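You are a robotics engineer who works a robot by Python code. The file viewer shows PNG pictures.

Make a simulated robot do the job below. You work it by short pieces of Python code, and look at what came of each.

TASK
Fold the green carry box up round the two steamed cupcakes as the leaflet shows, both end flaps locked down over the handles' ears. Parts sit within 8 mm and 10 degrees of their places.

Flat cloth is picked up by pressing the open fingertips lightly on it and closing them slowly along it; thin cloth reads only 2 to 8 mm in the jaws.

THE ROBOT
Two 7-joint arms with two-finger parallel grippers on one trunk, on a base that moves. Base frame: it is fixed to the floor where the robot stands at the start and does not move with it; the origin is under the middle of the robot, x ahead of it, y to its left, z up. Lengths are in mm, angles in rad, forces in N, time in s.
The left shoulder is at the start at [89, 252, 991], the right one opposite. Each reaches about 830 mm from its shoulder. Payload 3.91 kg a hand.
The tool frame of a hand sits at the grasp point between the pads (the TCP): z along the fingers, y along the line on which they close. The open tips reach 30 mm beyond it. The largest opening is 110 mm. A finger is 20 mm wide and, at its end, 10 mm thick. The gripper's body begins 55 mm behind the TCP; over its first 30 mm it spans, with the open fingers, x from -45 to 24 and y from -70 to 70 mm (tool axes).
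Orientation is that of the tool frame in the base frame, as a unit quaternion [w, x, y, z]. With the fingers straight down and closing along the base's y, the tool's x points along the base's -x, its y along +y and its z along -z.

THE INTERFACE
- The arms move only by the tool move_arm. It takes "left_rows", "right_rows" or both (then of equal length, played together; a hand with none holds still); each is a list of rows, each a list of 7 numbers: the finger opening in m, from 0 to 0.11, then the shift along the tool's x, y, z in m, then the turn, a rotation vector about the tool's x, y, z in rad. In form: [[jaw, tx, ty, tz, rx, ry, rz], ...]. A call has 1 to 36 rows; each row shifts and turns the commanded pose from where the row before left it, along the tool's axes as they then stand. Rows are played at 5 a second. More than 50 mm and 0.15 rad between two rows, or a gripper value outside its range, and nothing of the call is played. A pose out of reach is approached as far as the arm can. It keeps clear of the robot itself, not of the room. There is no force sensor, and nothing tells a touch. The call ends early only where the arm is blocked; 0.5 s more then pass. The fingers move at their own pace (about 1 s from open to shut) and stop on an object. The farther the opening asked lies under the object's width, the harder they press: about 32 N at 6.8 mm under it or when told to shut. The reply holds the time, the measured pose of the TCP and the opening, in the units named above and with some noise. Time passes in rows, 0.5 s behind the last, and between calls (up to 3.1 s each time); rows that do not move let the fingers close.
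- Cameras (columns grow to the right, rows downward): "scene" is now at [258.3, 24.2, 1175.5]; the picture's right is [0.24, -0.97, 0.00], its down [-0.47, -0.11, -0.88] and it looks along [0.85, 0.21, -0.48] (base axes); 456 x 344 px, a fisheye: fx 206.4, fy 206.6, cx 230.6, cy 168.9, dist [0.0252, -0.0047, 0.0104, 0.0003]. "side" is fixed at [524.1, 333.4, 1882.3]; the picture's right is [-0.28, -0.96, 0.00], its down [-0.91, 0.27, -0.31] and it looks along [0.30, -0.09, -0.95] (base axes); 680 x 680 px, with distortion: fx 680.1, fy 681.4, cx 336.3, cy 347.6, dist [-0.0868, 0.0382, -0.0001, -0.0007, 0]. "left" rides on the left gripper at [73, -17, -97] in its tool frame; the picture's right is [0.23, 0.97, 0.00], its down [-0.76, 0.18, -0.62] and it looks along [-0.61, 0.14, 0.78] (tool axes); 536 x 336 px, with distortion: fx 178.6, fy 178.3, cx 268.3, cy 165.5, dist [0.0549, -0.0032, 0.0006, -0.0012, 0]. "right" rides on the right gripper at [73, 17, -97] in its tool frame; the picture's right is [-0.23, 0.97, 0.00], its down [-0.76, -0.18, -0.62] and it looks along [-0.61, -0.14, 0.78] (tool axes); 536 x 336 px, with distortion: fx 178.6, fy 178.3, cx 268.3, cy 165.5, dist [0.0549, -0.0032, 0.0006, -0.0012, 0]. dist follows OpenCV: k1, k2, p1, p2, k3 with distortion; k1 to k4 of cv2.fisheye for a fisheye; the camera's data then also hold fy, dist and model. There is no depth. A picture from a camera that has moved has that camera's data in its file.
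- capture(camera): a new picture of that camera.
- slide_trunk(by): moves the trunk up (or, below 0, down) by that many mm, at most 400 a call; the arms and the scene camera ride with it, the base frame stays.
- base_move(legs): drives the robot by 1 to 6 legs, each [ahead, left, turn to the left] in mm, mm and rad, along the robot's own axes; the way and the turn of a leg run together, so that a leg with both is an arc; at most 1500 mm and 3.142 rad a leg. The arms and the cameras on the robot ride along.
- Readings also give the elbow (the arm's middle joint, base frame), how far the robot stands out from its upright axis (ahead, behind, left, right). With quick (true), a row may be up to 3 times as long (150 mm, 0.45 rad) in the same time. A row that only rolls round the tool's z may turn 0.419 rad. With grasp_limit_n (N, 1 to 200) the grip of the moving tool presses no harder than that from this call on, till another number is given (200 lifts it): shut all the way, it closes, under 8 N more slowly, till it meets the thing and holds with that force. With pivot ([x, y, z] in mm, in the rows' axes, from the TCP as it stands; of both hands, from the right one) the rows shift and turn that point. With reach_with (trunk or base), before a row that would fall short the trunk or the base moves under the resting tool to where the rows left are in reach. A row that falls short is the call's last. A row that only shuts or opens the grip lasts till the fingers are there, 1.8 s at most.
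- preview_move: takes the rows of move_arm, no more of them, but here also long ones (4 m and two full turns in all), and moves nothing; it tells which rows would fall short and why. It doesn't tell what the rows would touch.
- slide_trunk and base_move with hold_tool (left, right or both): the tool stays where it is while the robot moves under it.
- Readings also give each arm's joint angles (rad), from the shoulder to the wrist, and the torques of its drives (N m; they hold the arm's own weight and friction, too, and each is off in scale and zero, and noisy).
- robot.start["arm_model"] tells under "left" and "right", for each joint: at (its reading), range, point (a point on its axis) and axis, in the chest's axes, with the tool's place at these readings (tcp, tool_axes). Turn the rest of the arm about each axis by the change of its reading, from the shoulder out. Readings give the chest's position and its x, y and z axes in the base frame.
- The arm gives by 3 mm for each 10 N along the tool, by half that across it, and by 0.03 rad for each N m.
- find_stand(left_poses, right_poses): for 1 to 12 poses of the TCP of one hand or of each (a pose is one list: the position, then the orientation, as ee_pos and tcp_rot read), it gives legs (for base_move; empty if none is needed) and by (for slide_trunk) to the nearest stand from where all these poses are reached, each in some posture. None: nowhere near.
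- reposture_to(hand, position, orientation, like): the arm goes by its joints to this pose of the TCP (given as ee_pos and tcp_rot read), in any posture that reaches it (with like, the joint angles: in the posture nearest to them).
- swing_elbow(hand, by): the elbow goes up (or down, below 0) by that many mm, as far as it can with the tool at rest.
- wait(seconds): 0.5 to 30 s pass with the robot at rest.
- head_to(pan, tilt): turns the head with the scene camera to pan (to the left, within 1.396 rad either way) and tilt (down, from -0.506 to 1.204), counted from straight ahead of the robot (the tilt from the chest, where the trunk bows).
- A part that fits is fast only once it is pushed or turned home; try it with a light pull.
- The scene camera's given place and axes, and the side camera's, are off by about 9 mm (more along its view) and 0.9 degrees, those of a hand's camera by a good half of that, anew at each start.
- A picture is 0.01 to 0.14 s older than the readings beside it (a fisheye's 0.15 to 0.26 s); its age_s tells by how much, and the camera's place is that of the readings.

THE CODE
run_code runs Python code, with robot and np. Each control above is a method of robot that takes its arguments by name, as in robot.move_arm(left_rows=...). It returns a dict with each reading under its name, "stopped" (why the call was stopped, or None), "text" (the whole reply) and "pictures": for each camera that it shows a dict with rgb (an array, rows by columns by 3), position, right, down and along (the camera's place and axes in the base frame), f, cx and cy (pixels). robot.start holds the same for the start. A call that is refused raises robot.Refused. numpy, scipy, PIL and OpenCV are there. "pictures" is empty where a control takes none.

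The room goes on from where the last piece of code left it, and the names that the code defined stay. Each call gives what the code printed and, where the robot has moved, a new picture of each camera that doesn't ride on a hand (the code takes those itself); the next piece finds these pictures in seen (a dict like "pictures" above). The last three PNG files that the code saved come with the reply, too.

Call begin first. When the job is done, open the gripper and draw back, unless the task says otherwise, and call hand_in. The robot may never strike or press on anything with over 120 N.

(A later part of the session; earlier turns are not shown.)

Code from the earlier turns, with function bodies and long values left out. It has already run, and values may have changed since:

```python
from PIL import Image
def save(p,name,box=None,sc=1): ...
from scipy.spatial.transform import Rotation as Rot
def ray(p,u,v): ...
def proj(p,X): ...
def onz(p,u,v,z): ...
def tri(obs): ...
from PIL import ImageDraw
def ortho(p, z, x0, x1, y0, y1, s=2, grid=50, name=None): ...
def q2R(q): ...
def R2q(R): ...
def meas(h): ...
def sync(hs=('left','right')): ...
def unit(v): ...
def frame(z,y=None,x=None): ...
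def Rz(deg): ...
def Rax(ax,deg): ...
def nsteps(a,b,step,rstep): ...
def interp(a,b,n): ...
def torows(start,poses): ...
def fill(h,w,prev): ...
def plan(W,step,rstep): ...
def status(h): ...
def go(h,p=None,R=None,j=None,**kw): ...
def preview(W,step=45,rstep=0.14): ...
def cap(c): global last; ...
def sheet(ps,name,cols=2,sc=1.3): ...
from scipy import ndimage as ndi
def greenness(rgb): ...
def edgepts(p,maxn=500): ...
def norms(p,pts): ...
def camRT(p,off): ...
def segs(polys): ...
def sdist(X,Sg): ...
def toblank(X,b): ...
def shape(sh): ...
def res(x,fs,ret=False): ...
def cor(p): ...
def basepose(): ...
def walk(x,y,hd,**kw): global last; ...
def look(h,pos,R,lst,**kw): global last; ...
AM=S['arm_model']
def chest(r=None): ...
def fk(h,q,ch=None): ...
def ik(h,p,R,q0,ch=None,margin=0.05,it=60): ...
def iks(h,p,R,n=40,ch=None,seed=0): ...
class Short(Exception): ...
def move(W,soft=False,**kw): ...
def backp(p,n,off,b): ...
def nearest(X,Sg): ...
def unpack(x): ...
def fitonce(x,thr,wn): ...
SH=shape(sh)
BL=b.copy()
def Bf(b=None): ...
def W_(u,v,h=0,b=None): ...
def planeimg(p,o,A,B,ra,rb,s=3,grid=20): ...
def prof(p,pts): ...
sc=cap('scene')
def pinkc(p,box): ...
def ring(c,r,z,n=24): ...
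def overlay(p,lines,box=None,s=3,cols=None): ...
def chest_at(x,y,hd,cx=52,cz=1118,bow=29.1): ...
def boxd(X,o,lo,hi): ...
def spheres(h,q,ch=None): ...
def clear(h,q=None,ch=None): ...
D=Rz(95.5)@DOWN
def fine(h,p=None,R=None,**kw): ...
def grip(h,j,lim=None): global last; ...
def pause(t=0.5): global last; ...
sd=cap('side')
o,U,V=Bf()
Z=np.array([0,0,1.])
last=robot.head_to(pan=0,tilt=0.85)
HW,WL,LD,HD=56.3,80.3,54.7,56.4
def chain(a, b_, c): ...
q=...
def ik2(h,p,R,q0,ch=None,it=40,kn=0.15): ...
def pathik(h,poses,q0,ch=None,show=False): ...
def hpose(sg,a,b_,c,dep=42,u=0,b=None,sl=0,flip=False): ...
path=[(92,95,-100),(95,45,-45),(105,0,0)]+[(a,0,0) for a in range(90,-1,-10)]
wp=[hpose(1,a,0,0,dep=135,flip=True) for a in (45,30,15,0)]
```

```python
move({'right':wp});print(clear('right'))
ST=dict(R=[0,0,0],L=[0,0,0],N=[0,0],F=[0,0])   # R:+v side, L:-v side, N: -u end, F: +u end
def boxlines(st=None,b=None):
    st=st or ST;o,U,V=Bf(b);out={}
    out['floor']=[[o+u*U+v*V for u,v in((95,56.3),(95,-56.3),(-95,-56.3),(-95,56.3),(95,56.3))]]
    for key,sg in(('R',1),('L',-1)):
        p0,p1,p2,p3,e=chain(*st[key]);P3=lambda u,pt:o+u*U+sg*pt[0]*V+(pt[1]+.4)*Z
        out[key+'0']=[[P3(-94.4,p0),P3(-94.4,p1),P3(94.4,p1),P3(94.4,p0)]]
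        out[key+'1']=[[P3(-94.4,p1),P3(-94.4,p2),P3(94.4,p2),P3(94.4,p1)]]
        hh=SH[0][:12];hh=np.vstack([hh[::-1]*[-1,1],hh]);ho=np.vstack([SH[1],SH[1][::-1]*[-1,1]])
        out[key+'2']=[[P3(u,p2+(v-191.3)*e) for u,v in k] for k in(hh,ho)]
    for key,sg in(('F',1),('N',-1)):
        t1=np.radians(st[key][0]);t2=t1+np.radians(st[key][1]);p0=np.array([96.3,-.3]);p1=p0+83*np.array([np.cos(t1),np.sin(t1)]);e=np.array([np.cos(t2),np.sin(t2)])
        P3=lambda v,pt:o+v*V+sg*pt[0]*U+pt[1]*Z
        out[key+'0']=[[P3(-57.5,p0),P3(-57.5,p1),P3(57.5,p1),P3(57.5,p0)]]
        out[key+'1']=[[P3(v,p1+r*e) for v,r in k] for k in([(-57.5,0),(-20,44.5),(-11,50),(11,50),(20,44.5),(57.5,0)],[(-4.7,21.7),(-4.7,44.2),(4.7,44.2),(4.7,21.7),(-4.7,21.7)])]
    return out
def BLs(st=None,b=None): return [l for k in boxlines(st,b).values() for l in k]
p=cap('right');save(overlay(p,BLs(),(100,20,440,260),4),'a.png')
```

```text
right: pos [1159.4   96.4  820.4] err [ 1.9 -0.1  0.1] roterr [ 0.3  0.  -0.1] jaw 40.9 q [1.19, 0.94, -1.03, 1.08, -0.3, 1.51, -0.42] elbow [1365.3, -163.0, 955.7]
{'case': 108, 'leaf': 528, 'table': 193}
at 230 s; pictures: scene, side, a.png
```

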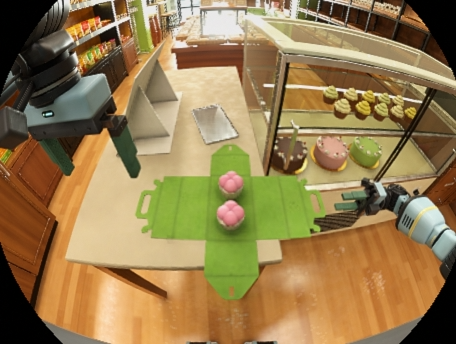

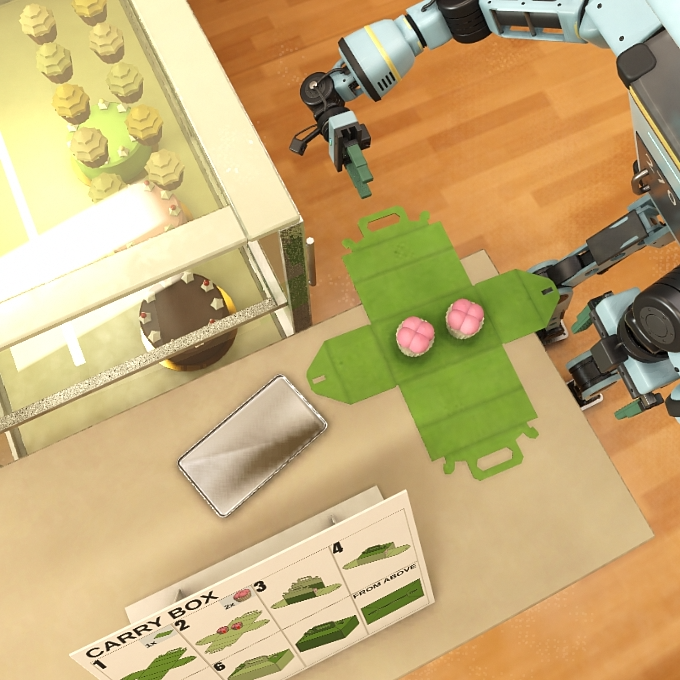

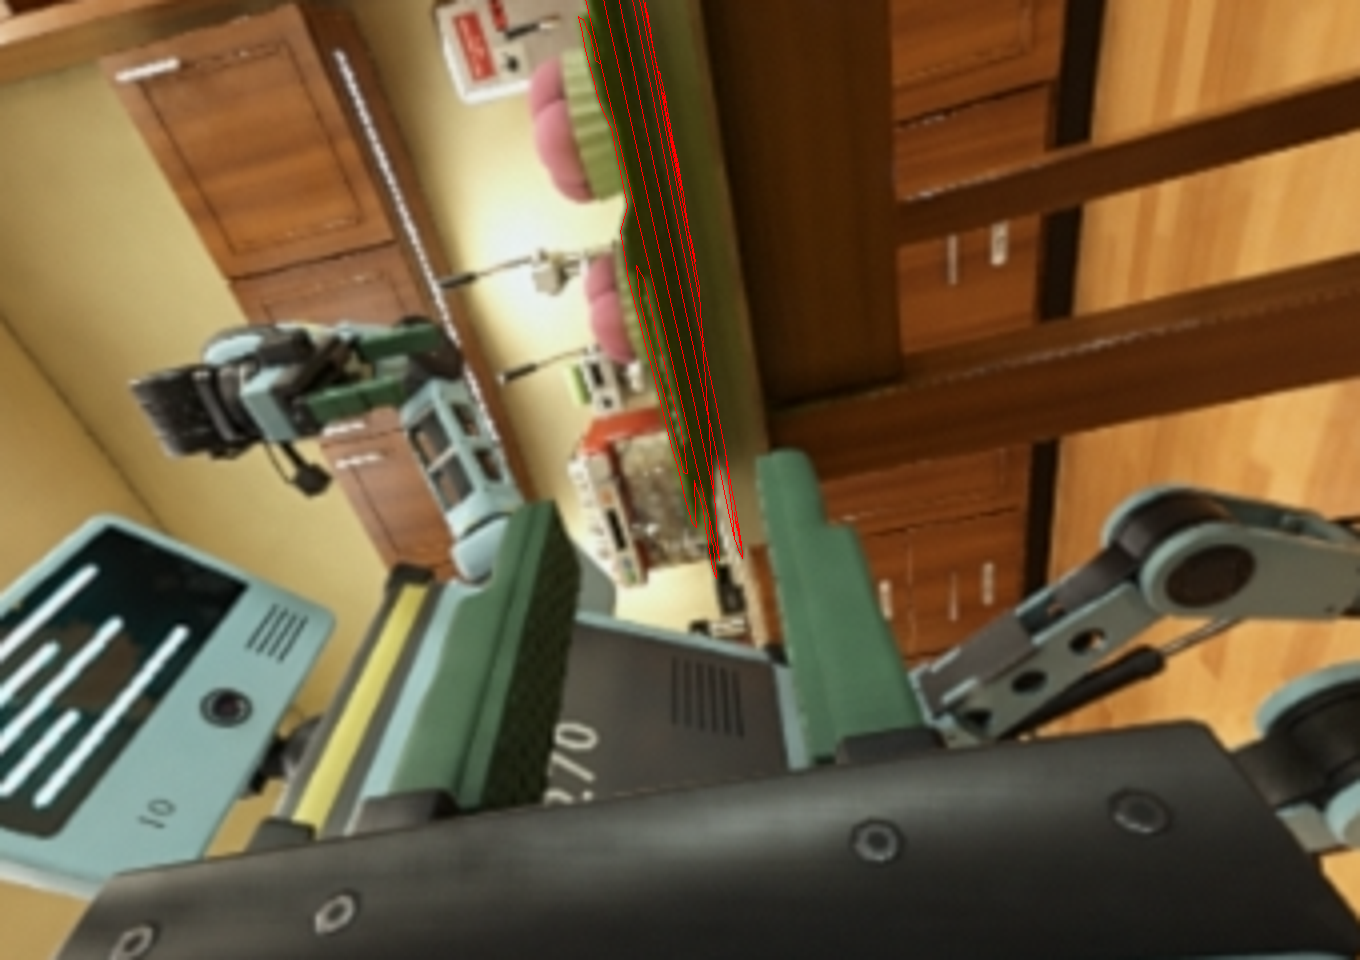

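```python
go('right',*hpose(1,0,0,0,dep=44,flip=True),j=24,step=15)
print(grip('right',0,20));pause(.5)
move({'right':[hpose(1,a,0,0,dep=44,flip=True) for a in np.arange(2.5,25.1,2.5)]},step=10,rstep=.06)
ST['R']=[25,0,0]
def cakes(b=None): return [ring(W_(u,0,0,b),31.5,858) for u in(44.5,-44.5)]
def show(hands=(),name='a.png',st=None,b=None,sbox=(290,190,580,500),cbox=(120,110,340,310),lines=True):
    global sd,sc,hp
    sd=cap('side');sc=cap('scene');L=(BLs(st,b)+cakes(b)) if lines else []
    ims=[overlay(sd,L,sbox,700/(sbox[2]-sbox[0])),overlay(sc,L,cbox,700/(cbox[2]-cbox[0]))]
    sheet(ims,name,2,1)
    hp={}
    for h,nm in zip(hands,('b.png','c.png')):
        hp[h]=cap(h);save(overlay(hp[h],L,(40,0,496,260),3),nm)
show(['right'])
```

```text
right: pos [1069.1   87.6  819.6] err [ 2.2 -0.3 -0.7] roterr [ 0.1 -0.2 -0.1] jaw 24.2 q [1.19, 0.9, -1.08, 1.3, -0.32, 1.25, -0.39] elbow [1352.9, -157.0, 939.2]
1.6
right: pos [1052.3   87.1  895.4] err [ 2.1  0.8 -0.6] roterr [-0.1  0.3  0.2] jaw 1.6 q [1.51, 1.08, -1.21, 1.7, -0.72, 0.99, 0.15] elbow [1392.5, -152.8, 1024.2]
at 235 s; pictures: scene, side, a.png, b.png
```

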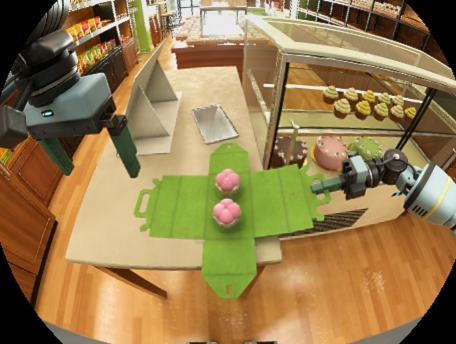

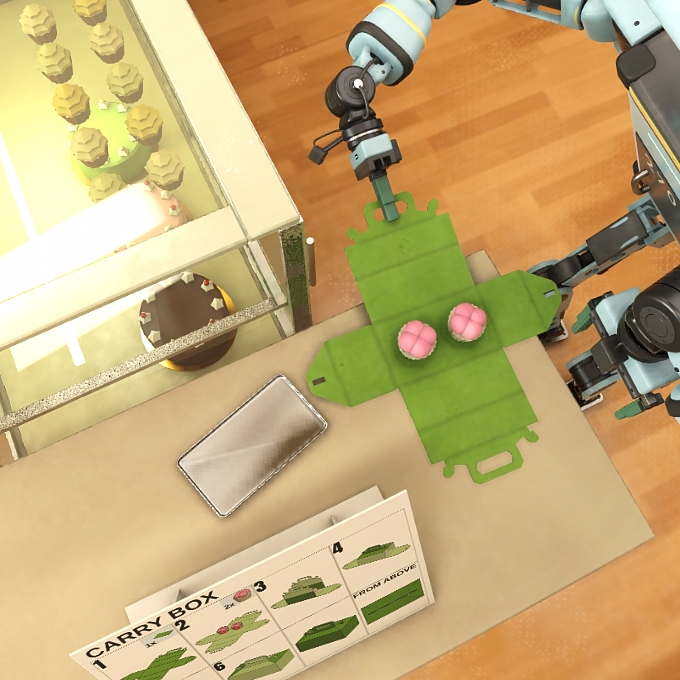

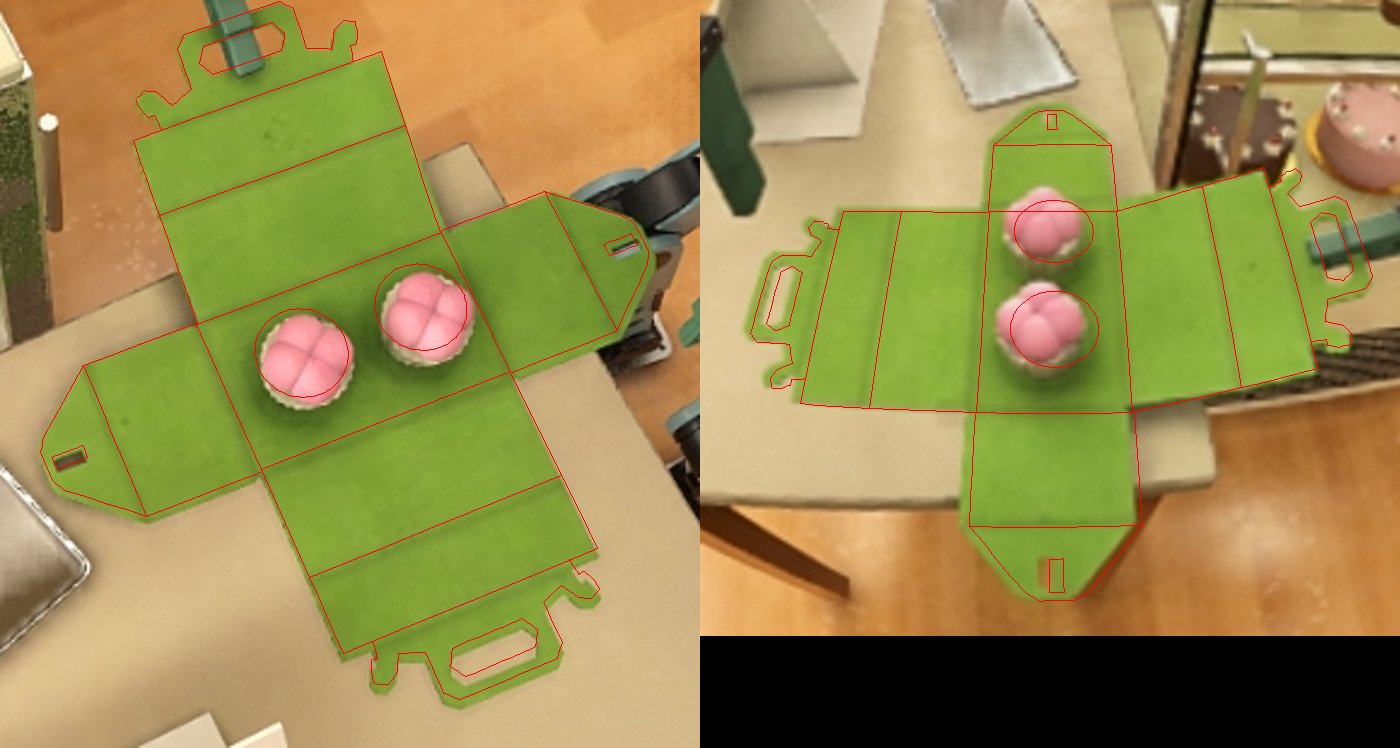

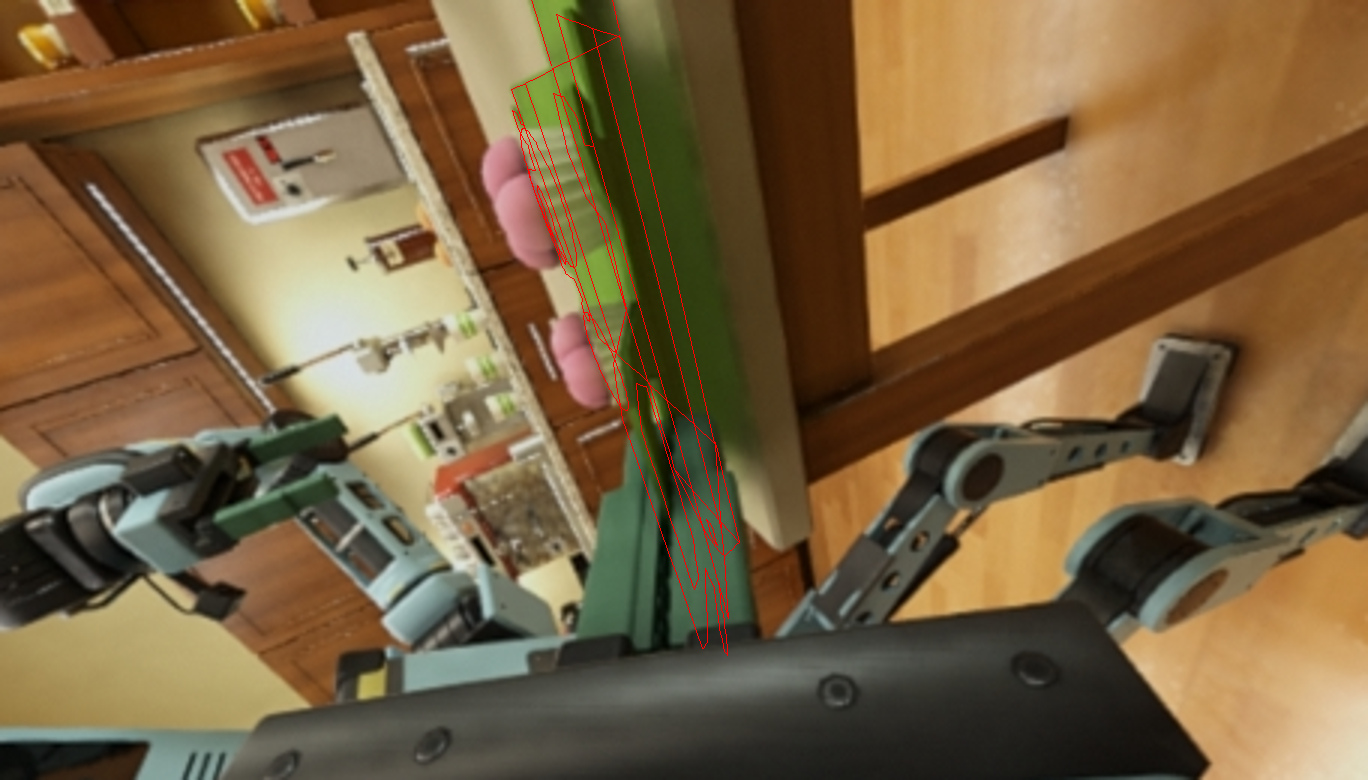

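```python
tilt_pics=(sd,sc,hp['right'])
move({'right':[hpose(1,a,0,0,dep=44,flip=True) for a in np.arange(22.5,-.1,-2.5)]},step=10,rstep=.06)
print(grip('right',30));pause(.7)
ST['R']=[0,0,0]
show(['right'])
```

```text
right: pos [1067.9   88.7  820.5] err [1.  0.8 0.2] roterr [-0.1  0.  -0.1] jaw 1.6 q [1.2, 0.91, -1.09, 1.31, -0.3, 1.24, -0.39] elbow [1354.1, -160.0, 943.7]
29.5
at 239 s; pictures: scene, side, a.png, b.png
```

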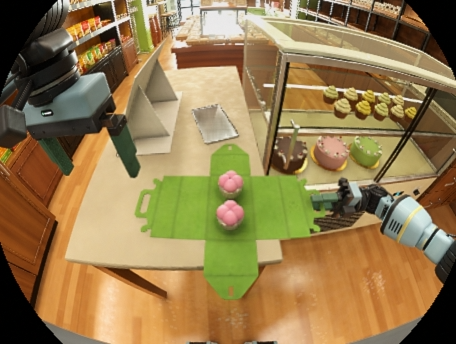

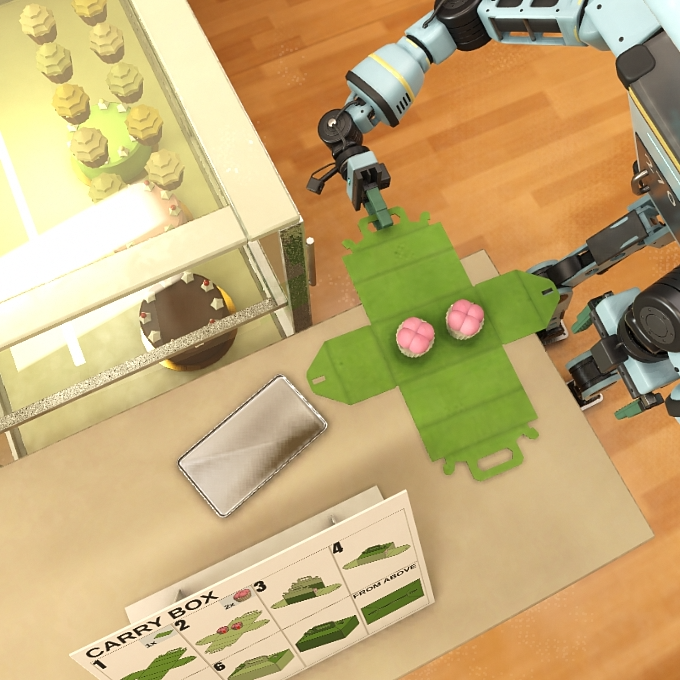

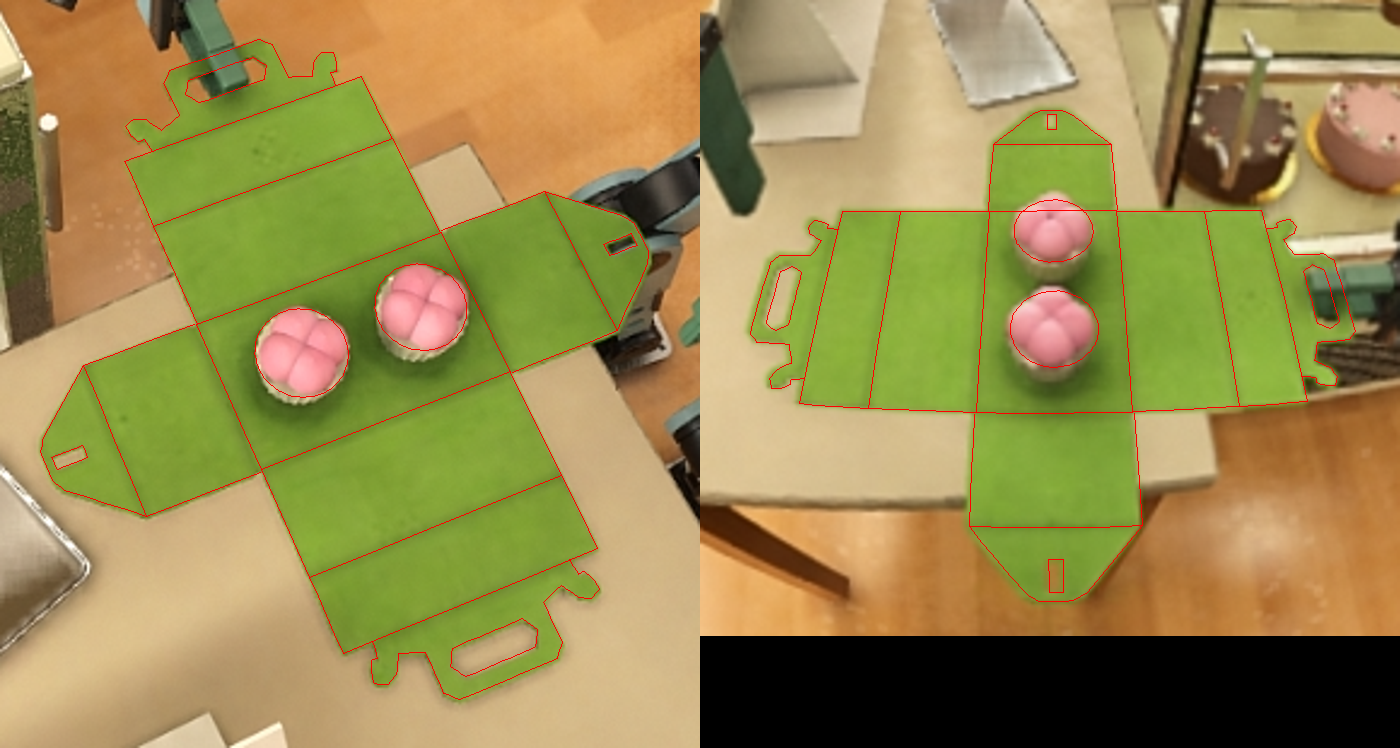

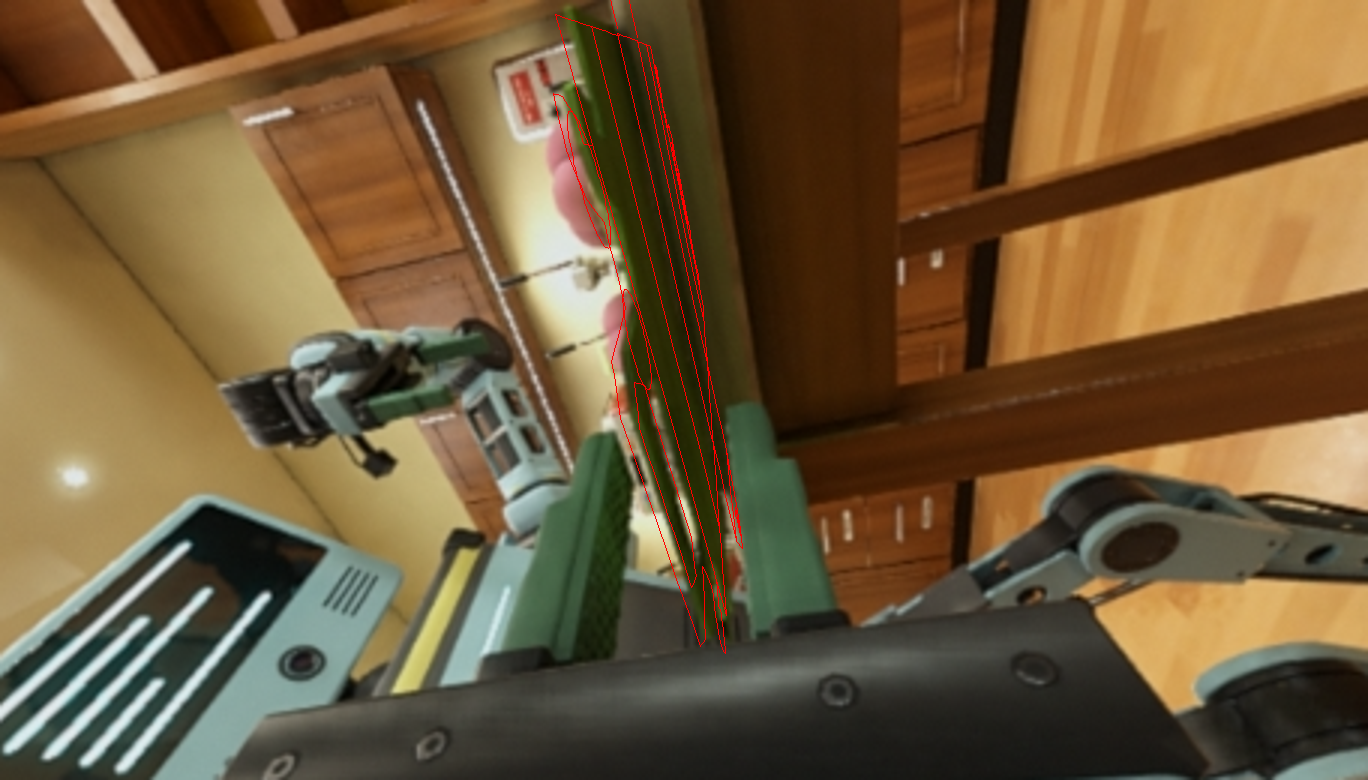

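```python
NAMES=['x','y','yaw','dz','rollU','pitchV','R0','R1','R2','L0','L1','L2','N0','N1','F0','F1']
X0=np.r_[BL[0],BL[1],np.degrees(BL[2]/1000),np.zeros(13)]
hh_=SH[0][:12];hh_=np.vstack([hh_[::-1]*[-1,1],hh_]);ho_=np.vstack([SH[1],SH[1][::-1][1:]*[-1,1]])
def bframe(x):
    R=Rz(x[2]);V=R[:,0];U=R[:,1];Q=Rax(U,-x[4])@Rax(V,x[5])   # rollU>0: +v edge up ; pitchV>0: +u end up
    return np.array([x[0],x[1],821+x[3]]),Q@U,Q@V,Q@np.array([0,0,1.])
def model(x):
    o,U,V,N=bframe(x);out={}
    out['floor']=[np.array([o+u*U+v*V for u,v in((95,56.3),(95,-56.3),(-95,-56.3),(-95,56.3),(95,56.3))])]
    for key,sg,i in(('R',1,6),('L',-1,9)):
        p0,p1,p2,p3,e=chain(*x[i:i+3])
        def P3(u,pt): pt=np.array(pt);return o+np.array(u)[:,None]*U+sg*pt[:,:1]*V+(pt[:,1:]+.4)*N
        out[key+'0']=[P3([-94.4,-94.4,94.4,94.4],[p0,p1,p1,p0])]
        out[key+'1']=[P3([-94.4,-94.4,94.4,94.4],[p1,p2,p2,p1])]
        out[key+'2']=[P3(k[:,0],p2+(k[:,1:]-191.3)*e) for k in(hh_,ho_)]
    for key,sg,i in(('N',-1,12),('F',1,14)):
        t1=np.radians(x[i]);t2=t1+np.radians(x[i+1]);p0=np.array([96.3,-.3]);p1=p0+83*np.array([np.cos(t1),np.sin(t1)]);e=np.array([np.cos(t2),np.sin(t2)])
        def P3(v,pt): pt=np.array(pt);return o+np.array(v)[:,None]*V+sg*pt[:,:1]*U+pt[:,1:]*N
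        out[key+'0']=[P3([-57.5,-57.5,57.5,57.5],[p0,p1,p1,p0])]
        out[key+'1']=[P3(k[:,0],p1+k[:,1:]*e) for k in(np.array([(-57.5,0),(-20.5,45),(-10,50),(10,50),(20.5,45),(57.5,0)]),np.array([(-4.7,21.7),(-4.7,44.2),(4.7,44.2),(4.7,21.7),(-4.7,21.7)]))]
    return out
def mlines(x): return [l for k in model(x).values() for l in k]
def mcakes(x):
    o,U,V,N=bframe(x);a=np.linspace(0,2*np.pi,25)[:,None]
    return [o+(u+31.5*np.cos(a))*U+31.5*np.sin(a)*V+37*N for u in(44.5,-44.5)]
def msegs(x): return np.vstack([np.stack([l[:-1],l[1:]],1) for l in mlines(x)])
def edgepts2(p,maxn=900):
    a=p['rgb'].astype(float);g=greenness(p['rgb'])
    card=(g>0.09)&(a[...,2]<0.58*a[...,1])&(a[...,1]>45)&(a[...,0]>0.6*a[...,1])
    back=(g<0.02)&(a[...,0]>70)&(a[...,2]<a[...,1]*0.95)
    pink=(a[...,0]-a[...,1]>30)&(a[...,2]-a[...,1]>-8)
    lab,n=ndi.label(card);sz=np.bincount(lab.ravel());sz[0]=0;card=np.isin(lab,np.where(sz>150)[0])
    ok=(ndi.distance_transform_edt(~card)<2.6)&(ndi.distance_transform_edt(~back)<2.6)&(ndi.distance_transform_edt(~ndi.binary_opening(pink,iterations=1))>(9 if p['cam']!='scene' else 6))
    d=ndi.gaussian_filter(g,0.7)-0.06;pts=[]
    m=(d[:,:-1]*d[:,1:]<0)&ok[:,:-1]&ok[:,1:];v,u=np.nonzero(m);pts.append(np.stack([u+d[v,u]/(d[v,u]-d[v,u+1]),v],1))
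    m=(d[:-1]*d[1:]<0)&ok[:-1]&ok[1:];v,u=np.nonzero(m);pts.append(np.stack([u,v+d[v,u]/(d[v,u]-d[v+1,u])],1))
    pts=np.vstack(pts)
    if len(pts)>maxn: pts=pts[np.random.RandomState(0).choice(len(pts),maxn,replace=False)]
    return pts
def fitbox(pics,x0,free=None,sig=None,thrs=(12,8,6,4,3,3,2,2,1.5,1.5),verbose=True):
    x=np.array(x0,float);idx=[NAMES.index(n) for n in free] if free else list(range(16))
    sg=np.array([20,20,10,5,5,3]+[15]*10,float)
    for k,v in (sig or {}).items(): sg[NAMES.index(k)]=v
    data=[]
    for p in pics:
        q=cor(p);n=norms(p,edgepts2(p));d=n@np.stack([q['right'],q['down'],q['along']]);d/=np.linalg.norm(d,axis=1)[:,None]
        data.append((q['position'],d,p['f']))
    for thr in thrs:
        Sg=msegs(x);C=[]
        for o,d,f in data:
            A=Sg[:,0]-o;B=Sg[:,1]-o;A=A/np.linalg.norm(A,axis=1)[:,None];B=B/np.linalg.norm(B,axis=1)[:,None];dd=B-A
            t=np.clip(((d[:,None]-A)*dd).sum(2)/((dd*dd).sum(1)+1e-12),0,1);Pn=A+t[...,None]*dd;Pn/=np.linalg.norm(Pn,axis=2)[...,None]
            D_=np.linalg.norm(d[:,None]-Pn,axis=2)*f;k=D_.argmin(1);m=D_.min(1)<thr;C.append((o,d[m],k[m],f))
        def r_(x):
            Sg=msegs(x);out=[]
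            for o,d,k,f in C:
                n=np.cross(Sg[k,0]-o,Sg[k,1]-o);n/=np.linalg.norm(n,axis=1)[:,None]+1e-9;out.append((n*d).sum(1)*f)
            return np.concatenate(out)
        r0=r_(x);J=np.stack([(r_(x+np.eye(16)[j]*.01)-r0)/.01 for j in idx],1);W=0.5/(1+(r0/(thr/2.5))**2)
        H=J.T@(J*W[:,None])+np.diag(1/sg[idx]**2);x[idx]-=np.linalg.solve(H,J.T@(W*r0)+(x-x0)[idx]/sg[idx]**2)
    s=np.sqrt(np.diag(np.linalg.inv(H)))
    if verbose: print(' '.join(f'{NAMES[j]}={x[j]:.1f}({s[i]:.1f})' for i,j in enumerate(idx)),'| inl',[f'{len(c[1])}/{len(d[1])}' for c,d in zip(C,data)],'med %.2f'%np.median(np.abs(r0)))
    return x
def setx(x,**kw):
    x=np.array(x,float)
    for k,v in kw.items(): x[NAMES.index(k)]=v
    return x
xt=fitbox(tilt_pics[:2],setx(X0,R0=10,rollU=6,dz=6,L0=-0+6),sig={'dz':15,'rollU':15})
xf=fitbox((sd,sc),X0)
L=mlines(xt)+mcakes(xt)
sheet([overlay(tilt_pics[0],L,(290,170,580,500),2.4),overlay(tilt_pics[1],L,(120,110,340,310),3.2)],'a.png',2,1)
```

```text
x=826.7(0.2) y=66.2(0.1) yaw=5.1(0.0) dz=7.1(0.9) rollU=5.4(0.7) pitchV=0.5(0.2) R0=8.4(1.9) R1=6.5(3.1) R2=3.6(4.0) L0=4.1(1.7) L1=2.0(2.7) L2=-0.1(3.1) N0=0.5(1.7) N1=1.5(5.1) F0=-1.2(1.4) F1=0.5(3.8) | inl ['615/900', '867/900'] med 0.20
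x=831.1(0.1) y=65.4(0.1) yaw=5.3(0.0) dz=0.2(0.9) rollU=-0.3(0.6) pitchV=0.3(0.2) R0=1.0(1.6) R1=-0.9(2.7) R2=-0.2(3.0) L0=-1.0(1.6) L1=2.4(2.6) L2=0.1(3.1) N0=3.4(1.7) N1=-3.7(6.8) F0=0.3(1.3) F1=-0.9(3.4) | inl ['627/900', '856/879'] med 0.18
at 239 s; pictures: a.png
```

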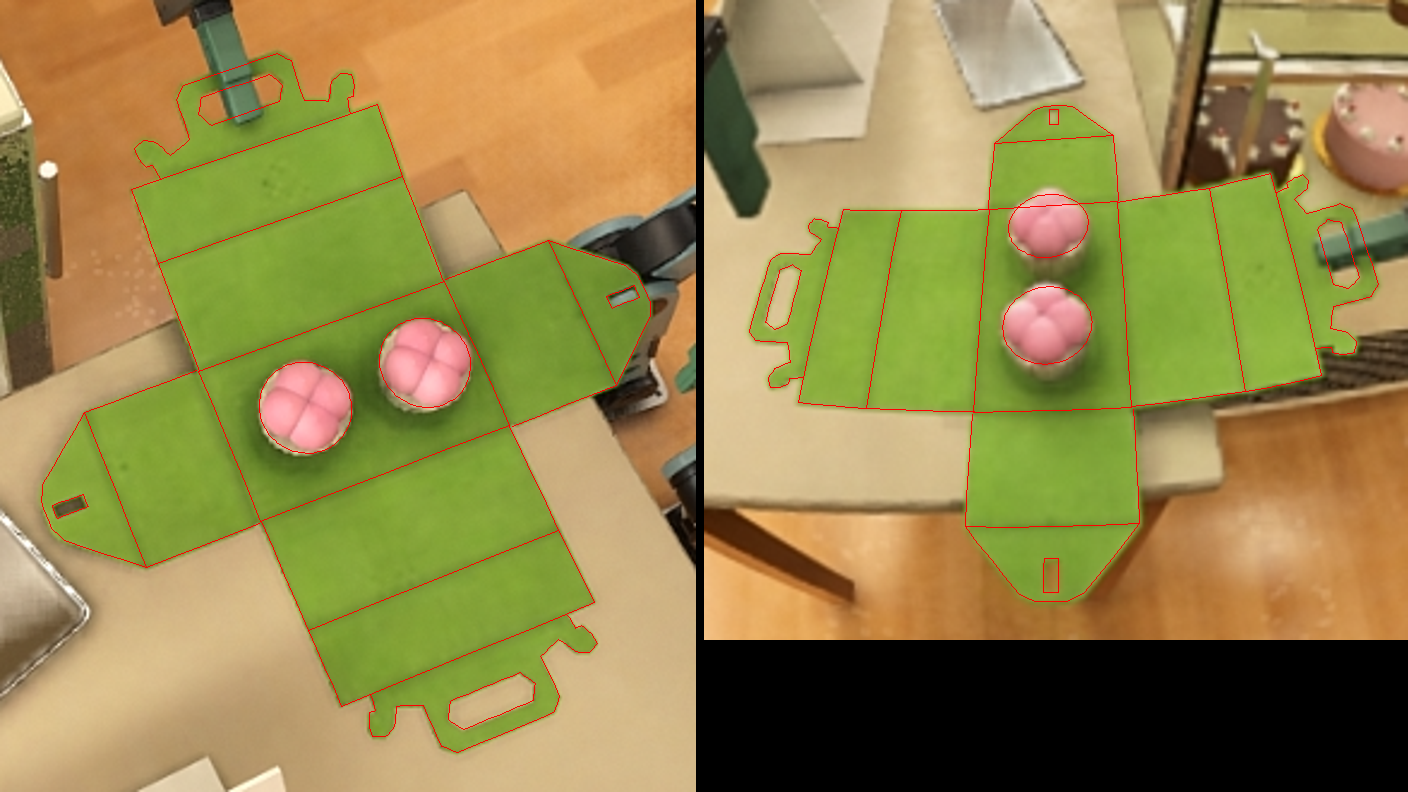

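```python
X=fitbox((sd,sc),X0,free=['x','y','yaw'])
def setB(x):
    global BL,o,U,V
    BL=np.array([x[0],x[1],np.radians(x[2])*1000,821.]);o,U,V=Bf()
setB(X)
def tq(h): return np.array(last[h+'_joint torques'],float)
def force(h,t0):
    t,R,pts,ax=fk(h,last[h+'_joint angles']);J=np.cross(ax,t-pts)/1000
    w=np.array([1,1,1,1,2,2,0.])
    return np.linalg.lstsq(J*w[:,None],(tq(h)-t0)*w,rcond=None)[0]   # force the hand puts on the world
tl=np.radians(38);HL=frame(V*np.sin(tl)-Z*np.cos(tl),x=-U)
tip=W_(1,6,6)
go('left',W_(0,-200,200),HL,0,step=40)
print(grip('left',0,30))
go('left',tip-HL[:,2]*(30+75),HL,step=25)
def show(hands=(),x=None,sbox=(290,170,580,500),cbox=(120,90,340,330),hbox=(40,0,496,260),lines=True,new=True):
    global sd,sc,hp
    x=X if x is None else x
    if new: sd=cap('side');sc=cap('scene');hp={h:cap(h) for h in hands}
    L=(mlines(x)+mcakes(x)) if lines else []
    sheet([overlay(sd,L,sbox,700/(sbox[2]-sbox[0])),overlay(sc,L,cbox,700/(cbox[2]-cbox[0]))],'a.png',2,1)
    for h,nm in zip(hands,('b.png','c.png')): save(overlay(hp[h],L,hbox,1360/(hbox[2]-hbox[0])),nm)
show(['left'])
```

```text
x=831.2(0.1) y=65.4(0.1) yaw=5.3(0.0) | inl ['622/900', '857/879'] med 0.23
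left: pos [ 634.8   47.4 1022.8] err [2.7 0.6 1.8] roterr [-0.1 -0.3 -0. ] jaw 0.0 q [2.03, 1.01, -1.32, 1.83, -1.09, 1.29, -2.34] elbow [342.0, -211.0, 1110.6]
0.0
left: pos [773.9  62.2 911.6] err [1.2 1.2 1.9] roterr [-0.2 -0.1 -0.1] jaw 0.0 q [1.92, 0.7, -1.5, 1.83, -1.38, 0.98, -2.11] elbow [407.6, -131.8, 1066.1]
at 243 s; pictures: scene, side, a.png, b.png
```

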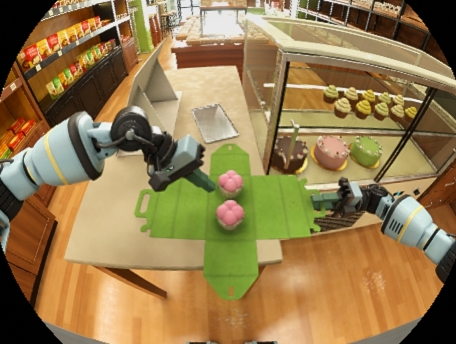

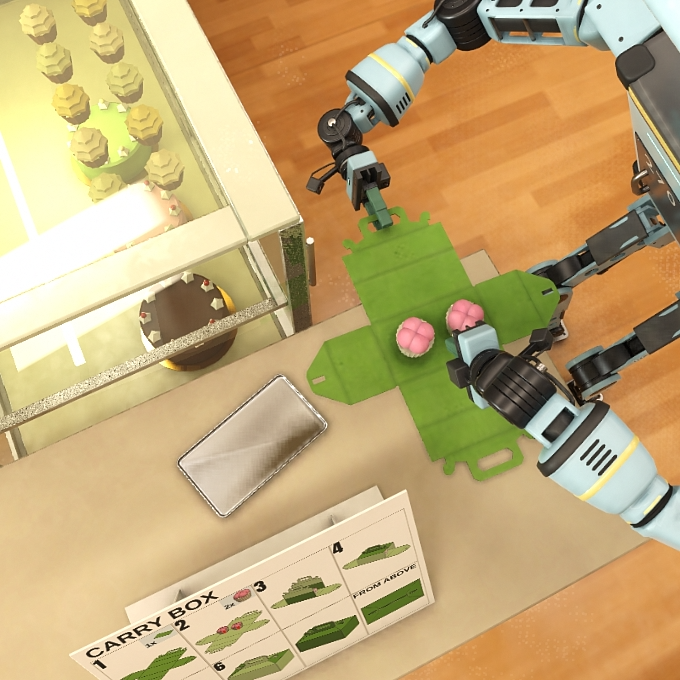

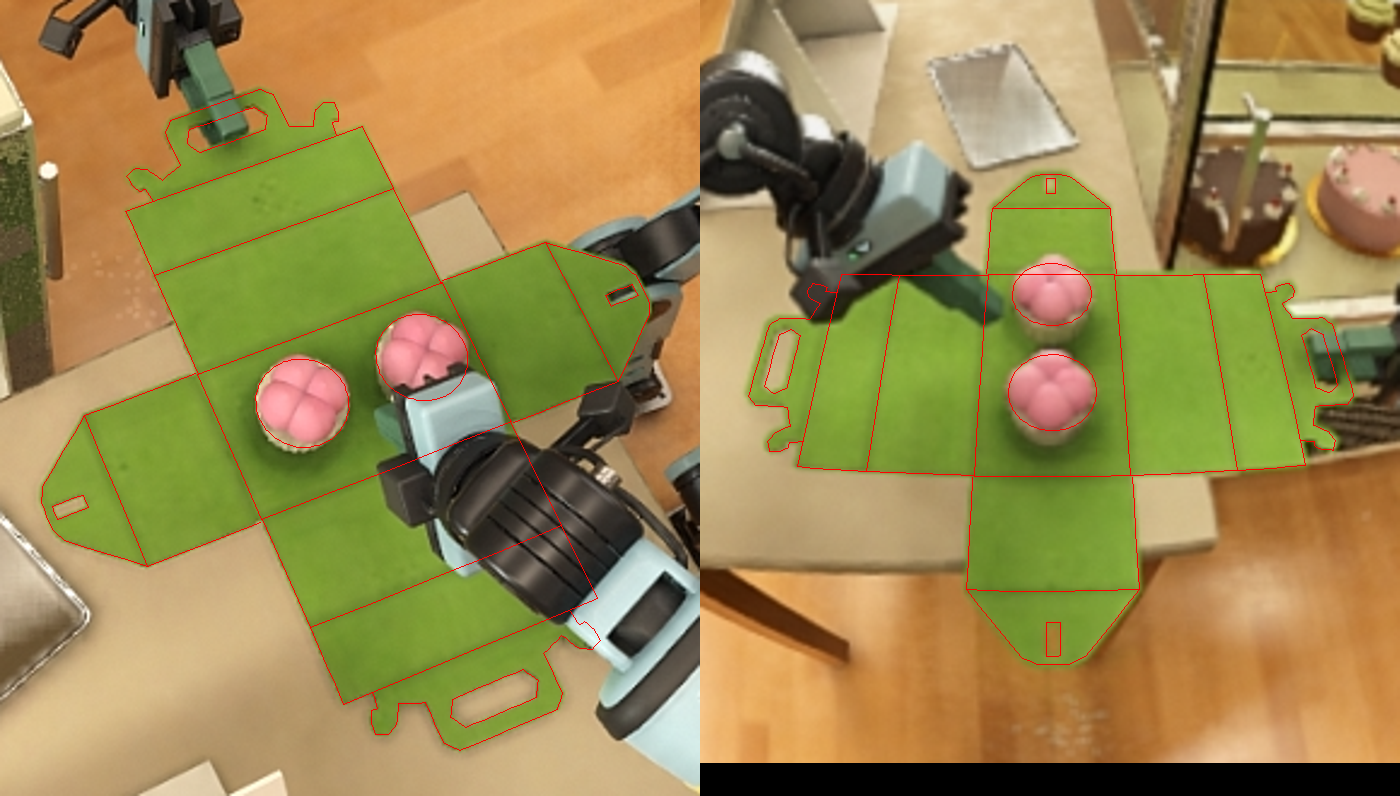

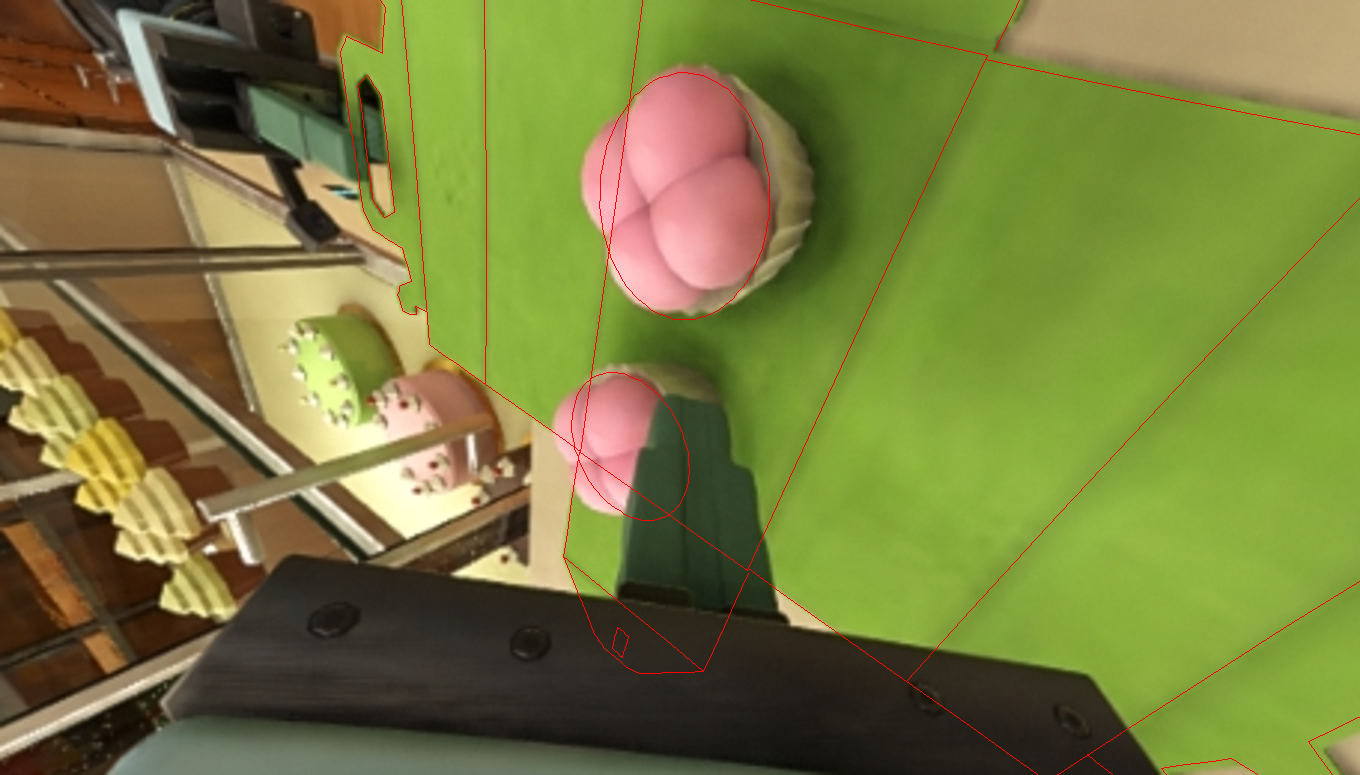

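```python
def B_(p): d=np.array(p)-o;return np.array([d@U,d@V,d[2]])
tip=W_(1,-10,6)
t=tip-HL[:,2]*(30+20);go('left',t,HL,step=12);e=meas('left')[0]-t
t=tip-HL[:,2]*30+Z*7-U*(e@U);go('left',t,HL,step=5)
t0=tq('left');print(B_(meas('left')[0]+30*HL[:,2]))
for k in range(9):
    t=t-Z*1.5;go('left',t,HL,verbose=False,tol=9)
    F=force('left',t0);print(k,B_(t+30*HL[:,2]),B_(meas('left')[0]+30*HL[:,2]),F)
    if F[2]<-9: break
show(['left'])
```

```text
left: pos [792.4  63.4 865.9] err [ 1.9  0.8 -0.5] roterr [-0.2 -0.1 -0.1] jaw 0.0 q [1.84, 0.64, -1.54, 1.79, -1.46, 0.91, -2.11] elbow [423.1, -120.5, 1042.5]
left: pos [804.6  63.8 856.9] err [ 1.8  0.6 -0.7] roterr [-0.2 -0.1 -0.1] jaw 0.0 q [1.83, 0.61, -1.55, 1.77, -1.48, 0.9, -2.09] elbow [431.2, -116.0, 1039.6]
[ 0.8 -8.2 12.3]
0 [  0.4 -10.   11.5] [ 1.1 -8.2 12.5] [ 0.4  0.5 -1.1]
1 [  0.4 -10.   10. ] [ 1.4 -9.6 11.4] [ 0.1 -0.1 -0.6]
2 [  0.4 -10.    8.5] [-0.5 -8.1  9. ] [-0.9 -0.5 -0.2]
3 [  0.4 -10.    7. ] [ 1.  -7.7  8.2] [ 0.1  0.3 -1.2]
4 [  0.4 -10.    5.5] [ 0.9 -8.5  7.2] [-0.9 -0.5 -0.3]
5 [  0.4 -10.    4. ] [ 0.9 -8.5  7.1] [-0.2  0.5 -2.8]
6 [  0.4 -10.    2.5] [ 0.9 -8.6  6.8] [ 0.1  0.7 -5. ]
7 [  0.4 -10.    1. ] [ 2.4 -8.1  6.2] [ 0.3  1.3 -8.4]
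8 [  0.4 -10.   -0.5] [ 2.4 -8.2  5.9] [  0.6   1.7 -10.3]
at 250 s; pictures: scene, side, a.png, b.png
```

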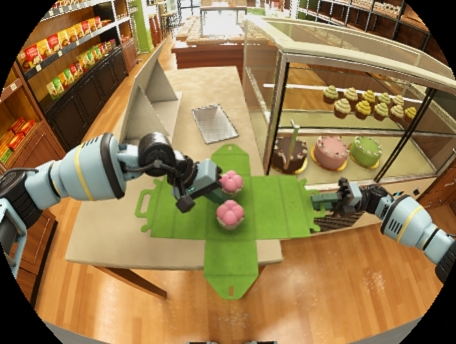

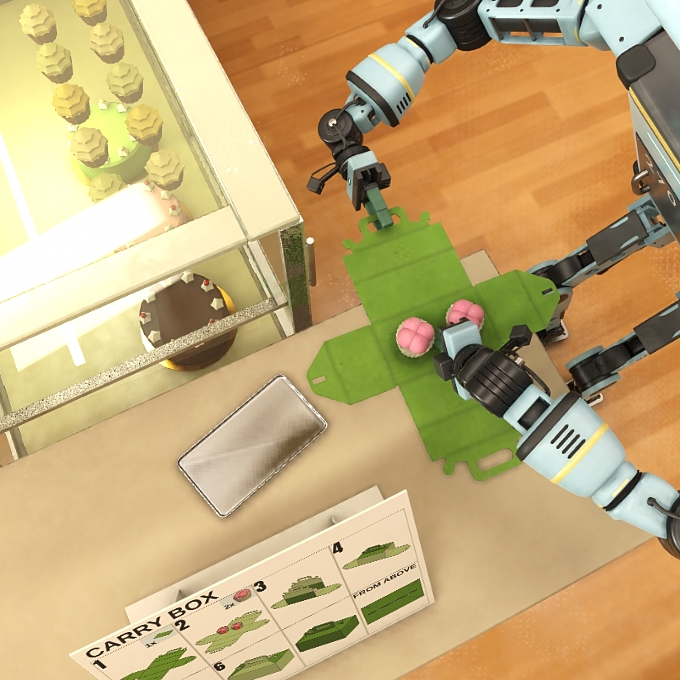

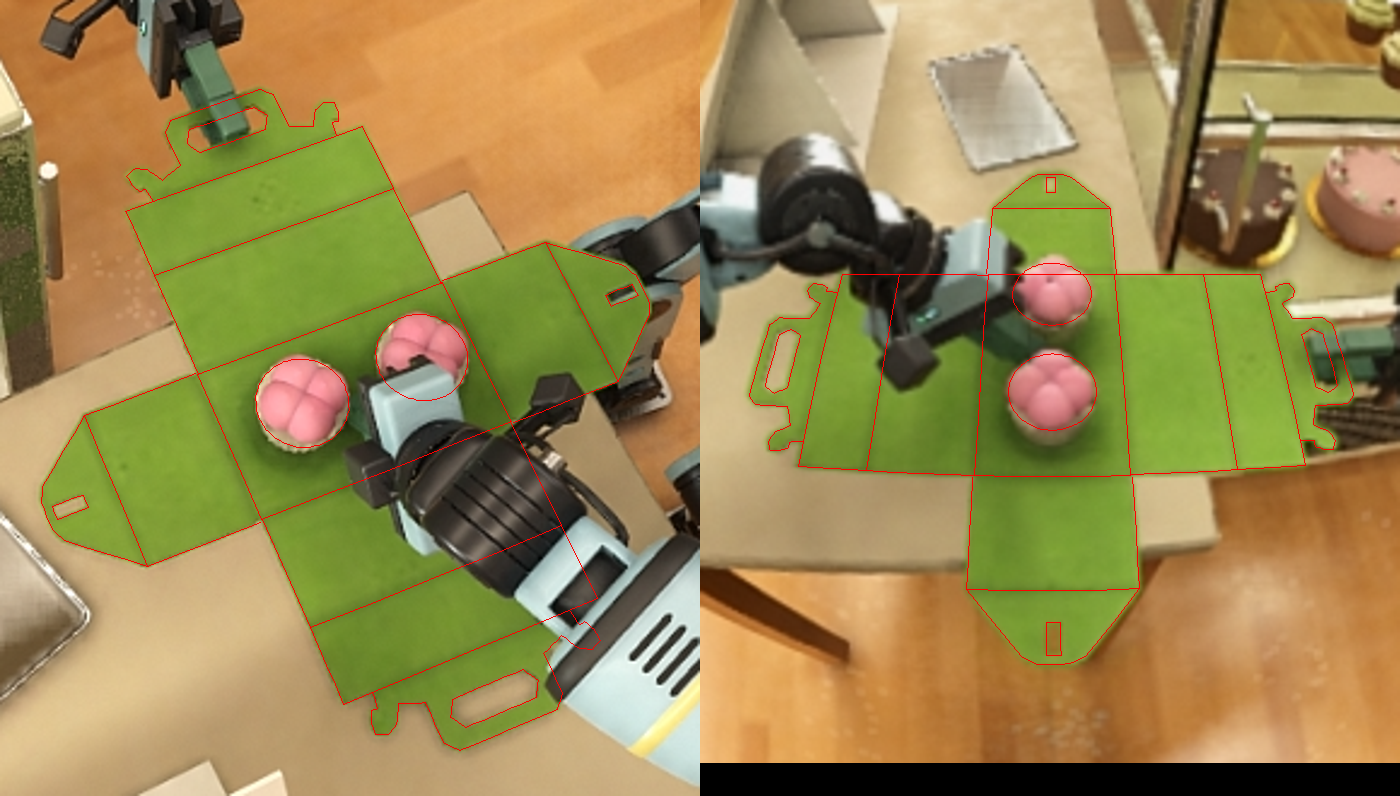

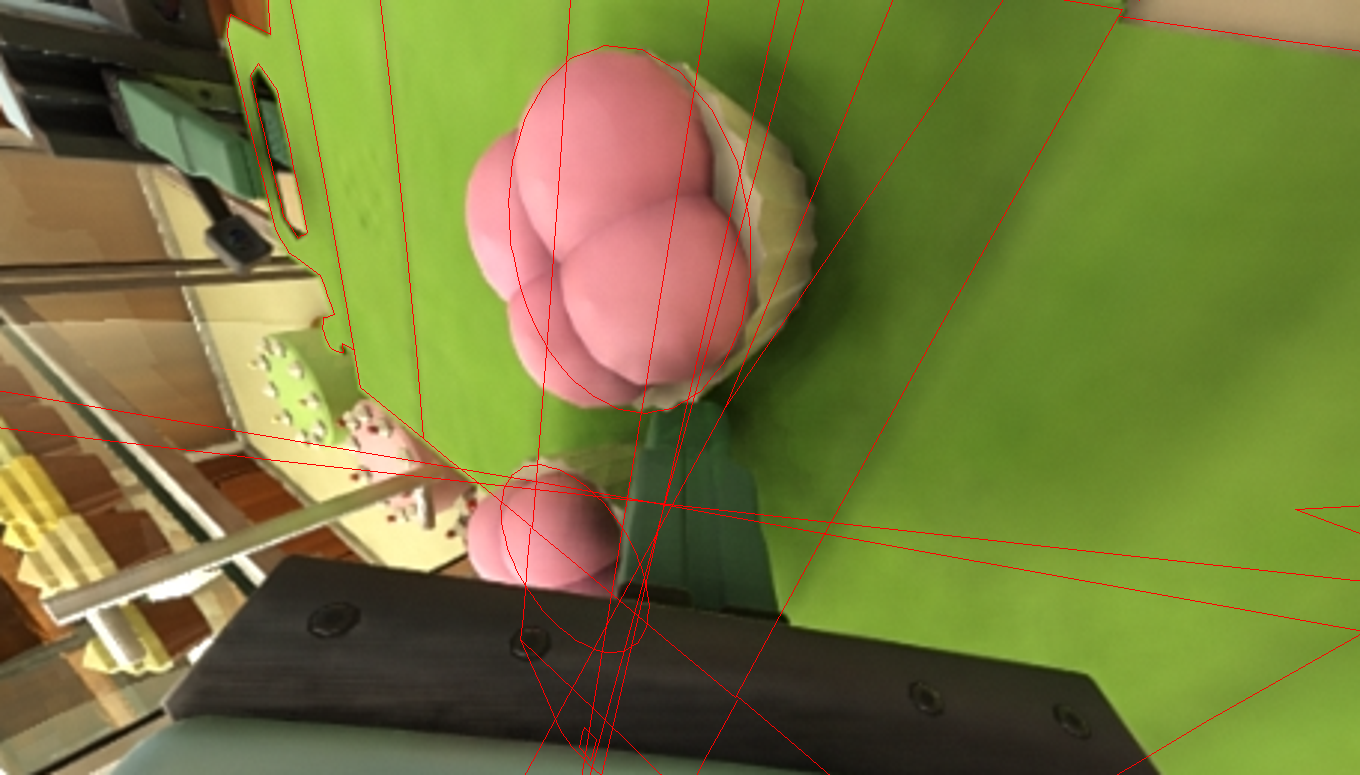

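```python
def overlay(p,lines,box=None,s=3,cols=None):
    q=cor(p);H,W=p['rgb'].shape[:2];box=box or (0,0,W,H)
    im=Image.fromarray(p['rgb']).crop(box);im=im.resize((int(im.width*s),int(im.height*s)),Image.BICUBIC);d=ImageDraw.Draw(im)
    for i,L in enumerate(lines):
        L=np.array(L,float);L=np.vstack([np.linspace(L[k],L[k+1],7) for k in range(len(L)-1)])
        dd=L-q['position'];ok=(dd@q['along'])/np.linalg.norm(dd,axis=1)>0.45
        uv=(proj(q,L)+.5-np.array(box[:2]))*s
        for k in range(len(L)-1):
            if ok[k] and ok[k+1]: d.line([tuple(uv[k]),tuple(uv[k+1])],fill=(cols[i] if cols else 'red'))
    return np.array(im)
tL0=t0;pressL=t.copy()
go('right',*hpose(1,0,0,0,dep=44,flip=True),step=5)
print(grip('right',0,25));pause(.5);tR0=tq('right')
def slack(a): s=min(1,a/20);return (a,7*s,2*s)
move({'right':[hpose(1,*slack(a),dep=44,flip=True) for a in np.arange(2.5,50.1,2.5)]},step=12,rstep=.08)
print('left force',force('left',tL0))
show(['left'])
X=fitbox((sd,sc,hp['left']),setx(X,R0=50,R1=7,R2=2),sig={'dz':2})
show(['left'],new=False)
```

```text
right: pos [1066.8   87.9  821.2] err [1.3 0.5 0.9] roterr [ 0.1 -0.1 -0.1] jaw 29.5 q [1.2, 0.91, -1.09, 1.32, -0.3, 1.23, -0.39] elbow [1356.9, -157.0, 942.4]
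1.4
right: pos [991.8  80.3 966.9] err [ 0.9 -0.1  1.5] roterr [-0.   0.2 -0. ] jaw 1.3 q [2.02, 0.89, -1.43, 1.87, -1.27, 1.22, 0.94] elbow [1346.6, -84.2, 1097.2]
left force [-0.5 -0.4 -8.6]
x=831.3(0.2) y=66.2(0.1) yaw=5.3(0.0) dz=-0.1(0.6) rollU=0.2(0.6) pitchV=0.3(0.1) R0=48.7(0.7) R1=9.1(1.0) R2=-0.1(1.3) L0=0.1(1.8) L1=2.2(3.2) L2=-0.8(3.5) N0=1.7(1.6) N1=-1.7(7.6) F0=1.7(1.1) F1=-4.7(3.2) | inl ['576/900', '848/871', '432/601'] med 0.19
at 256 s; pictures: scene, side, a.png, b.png
```

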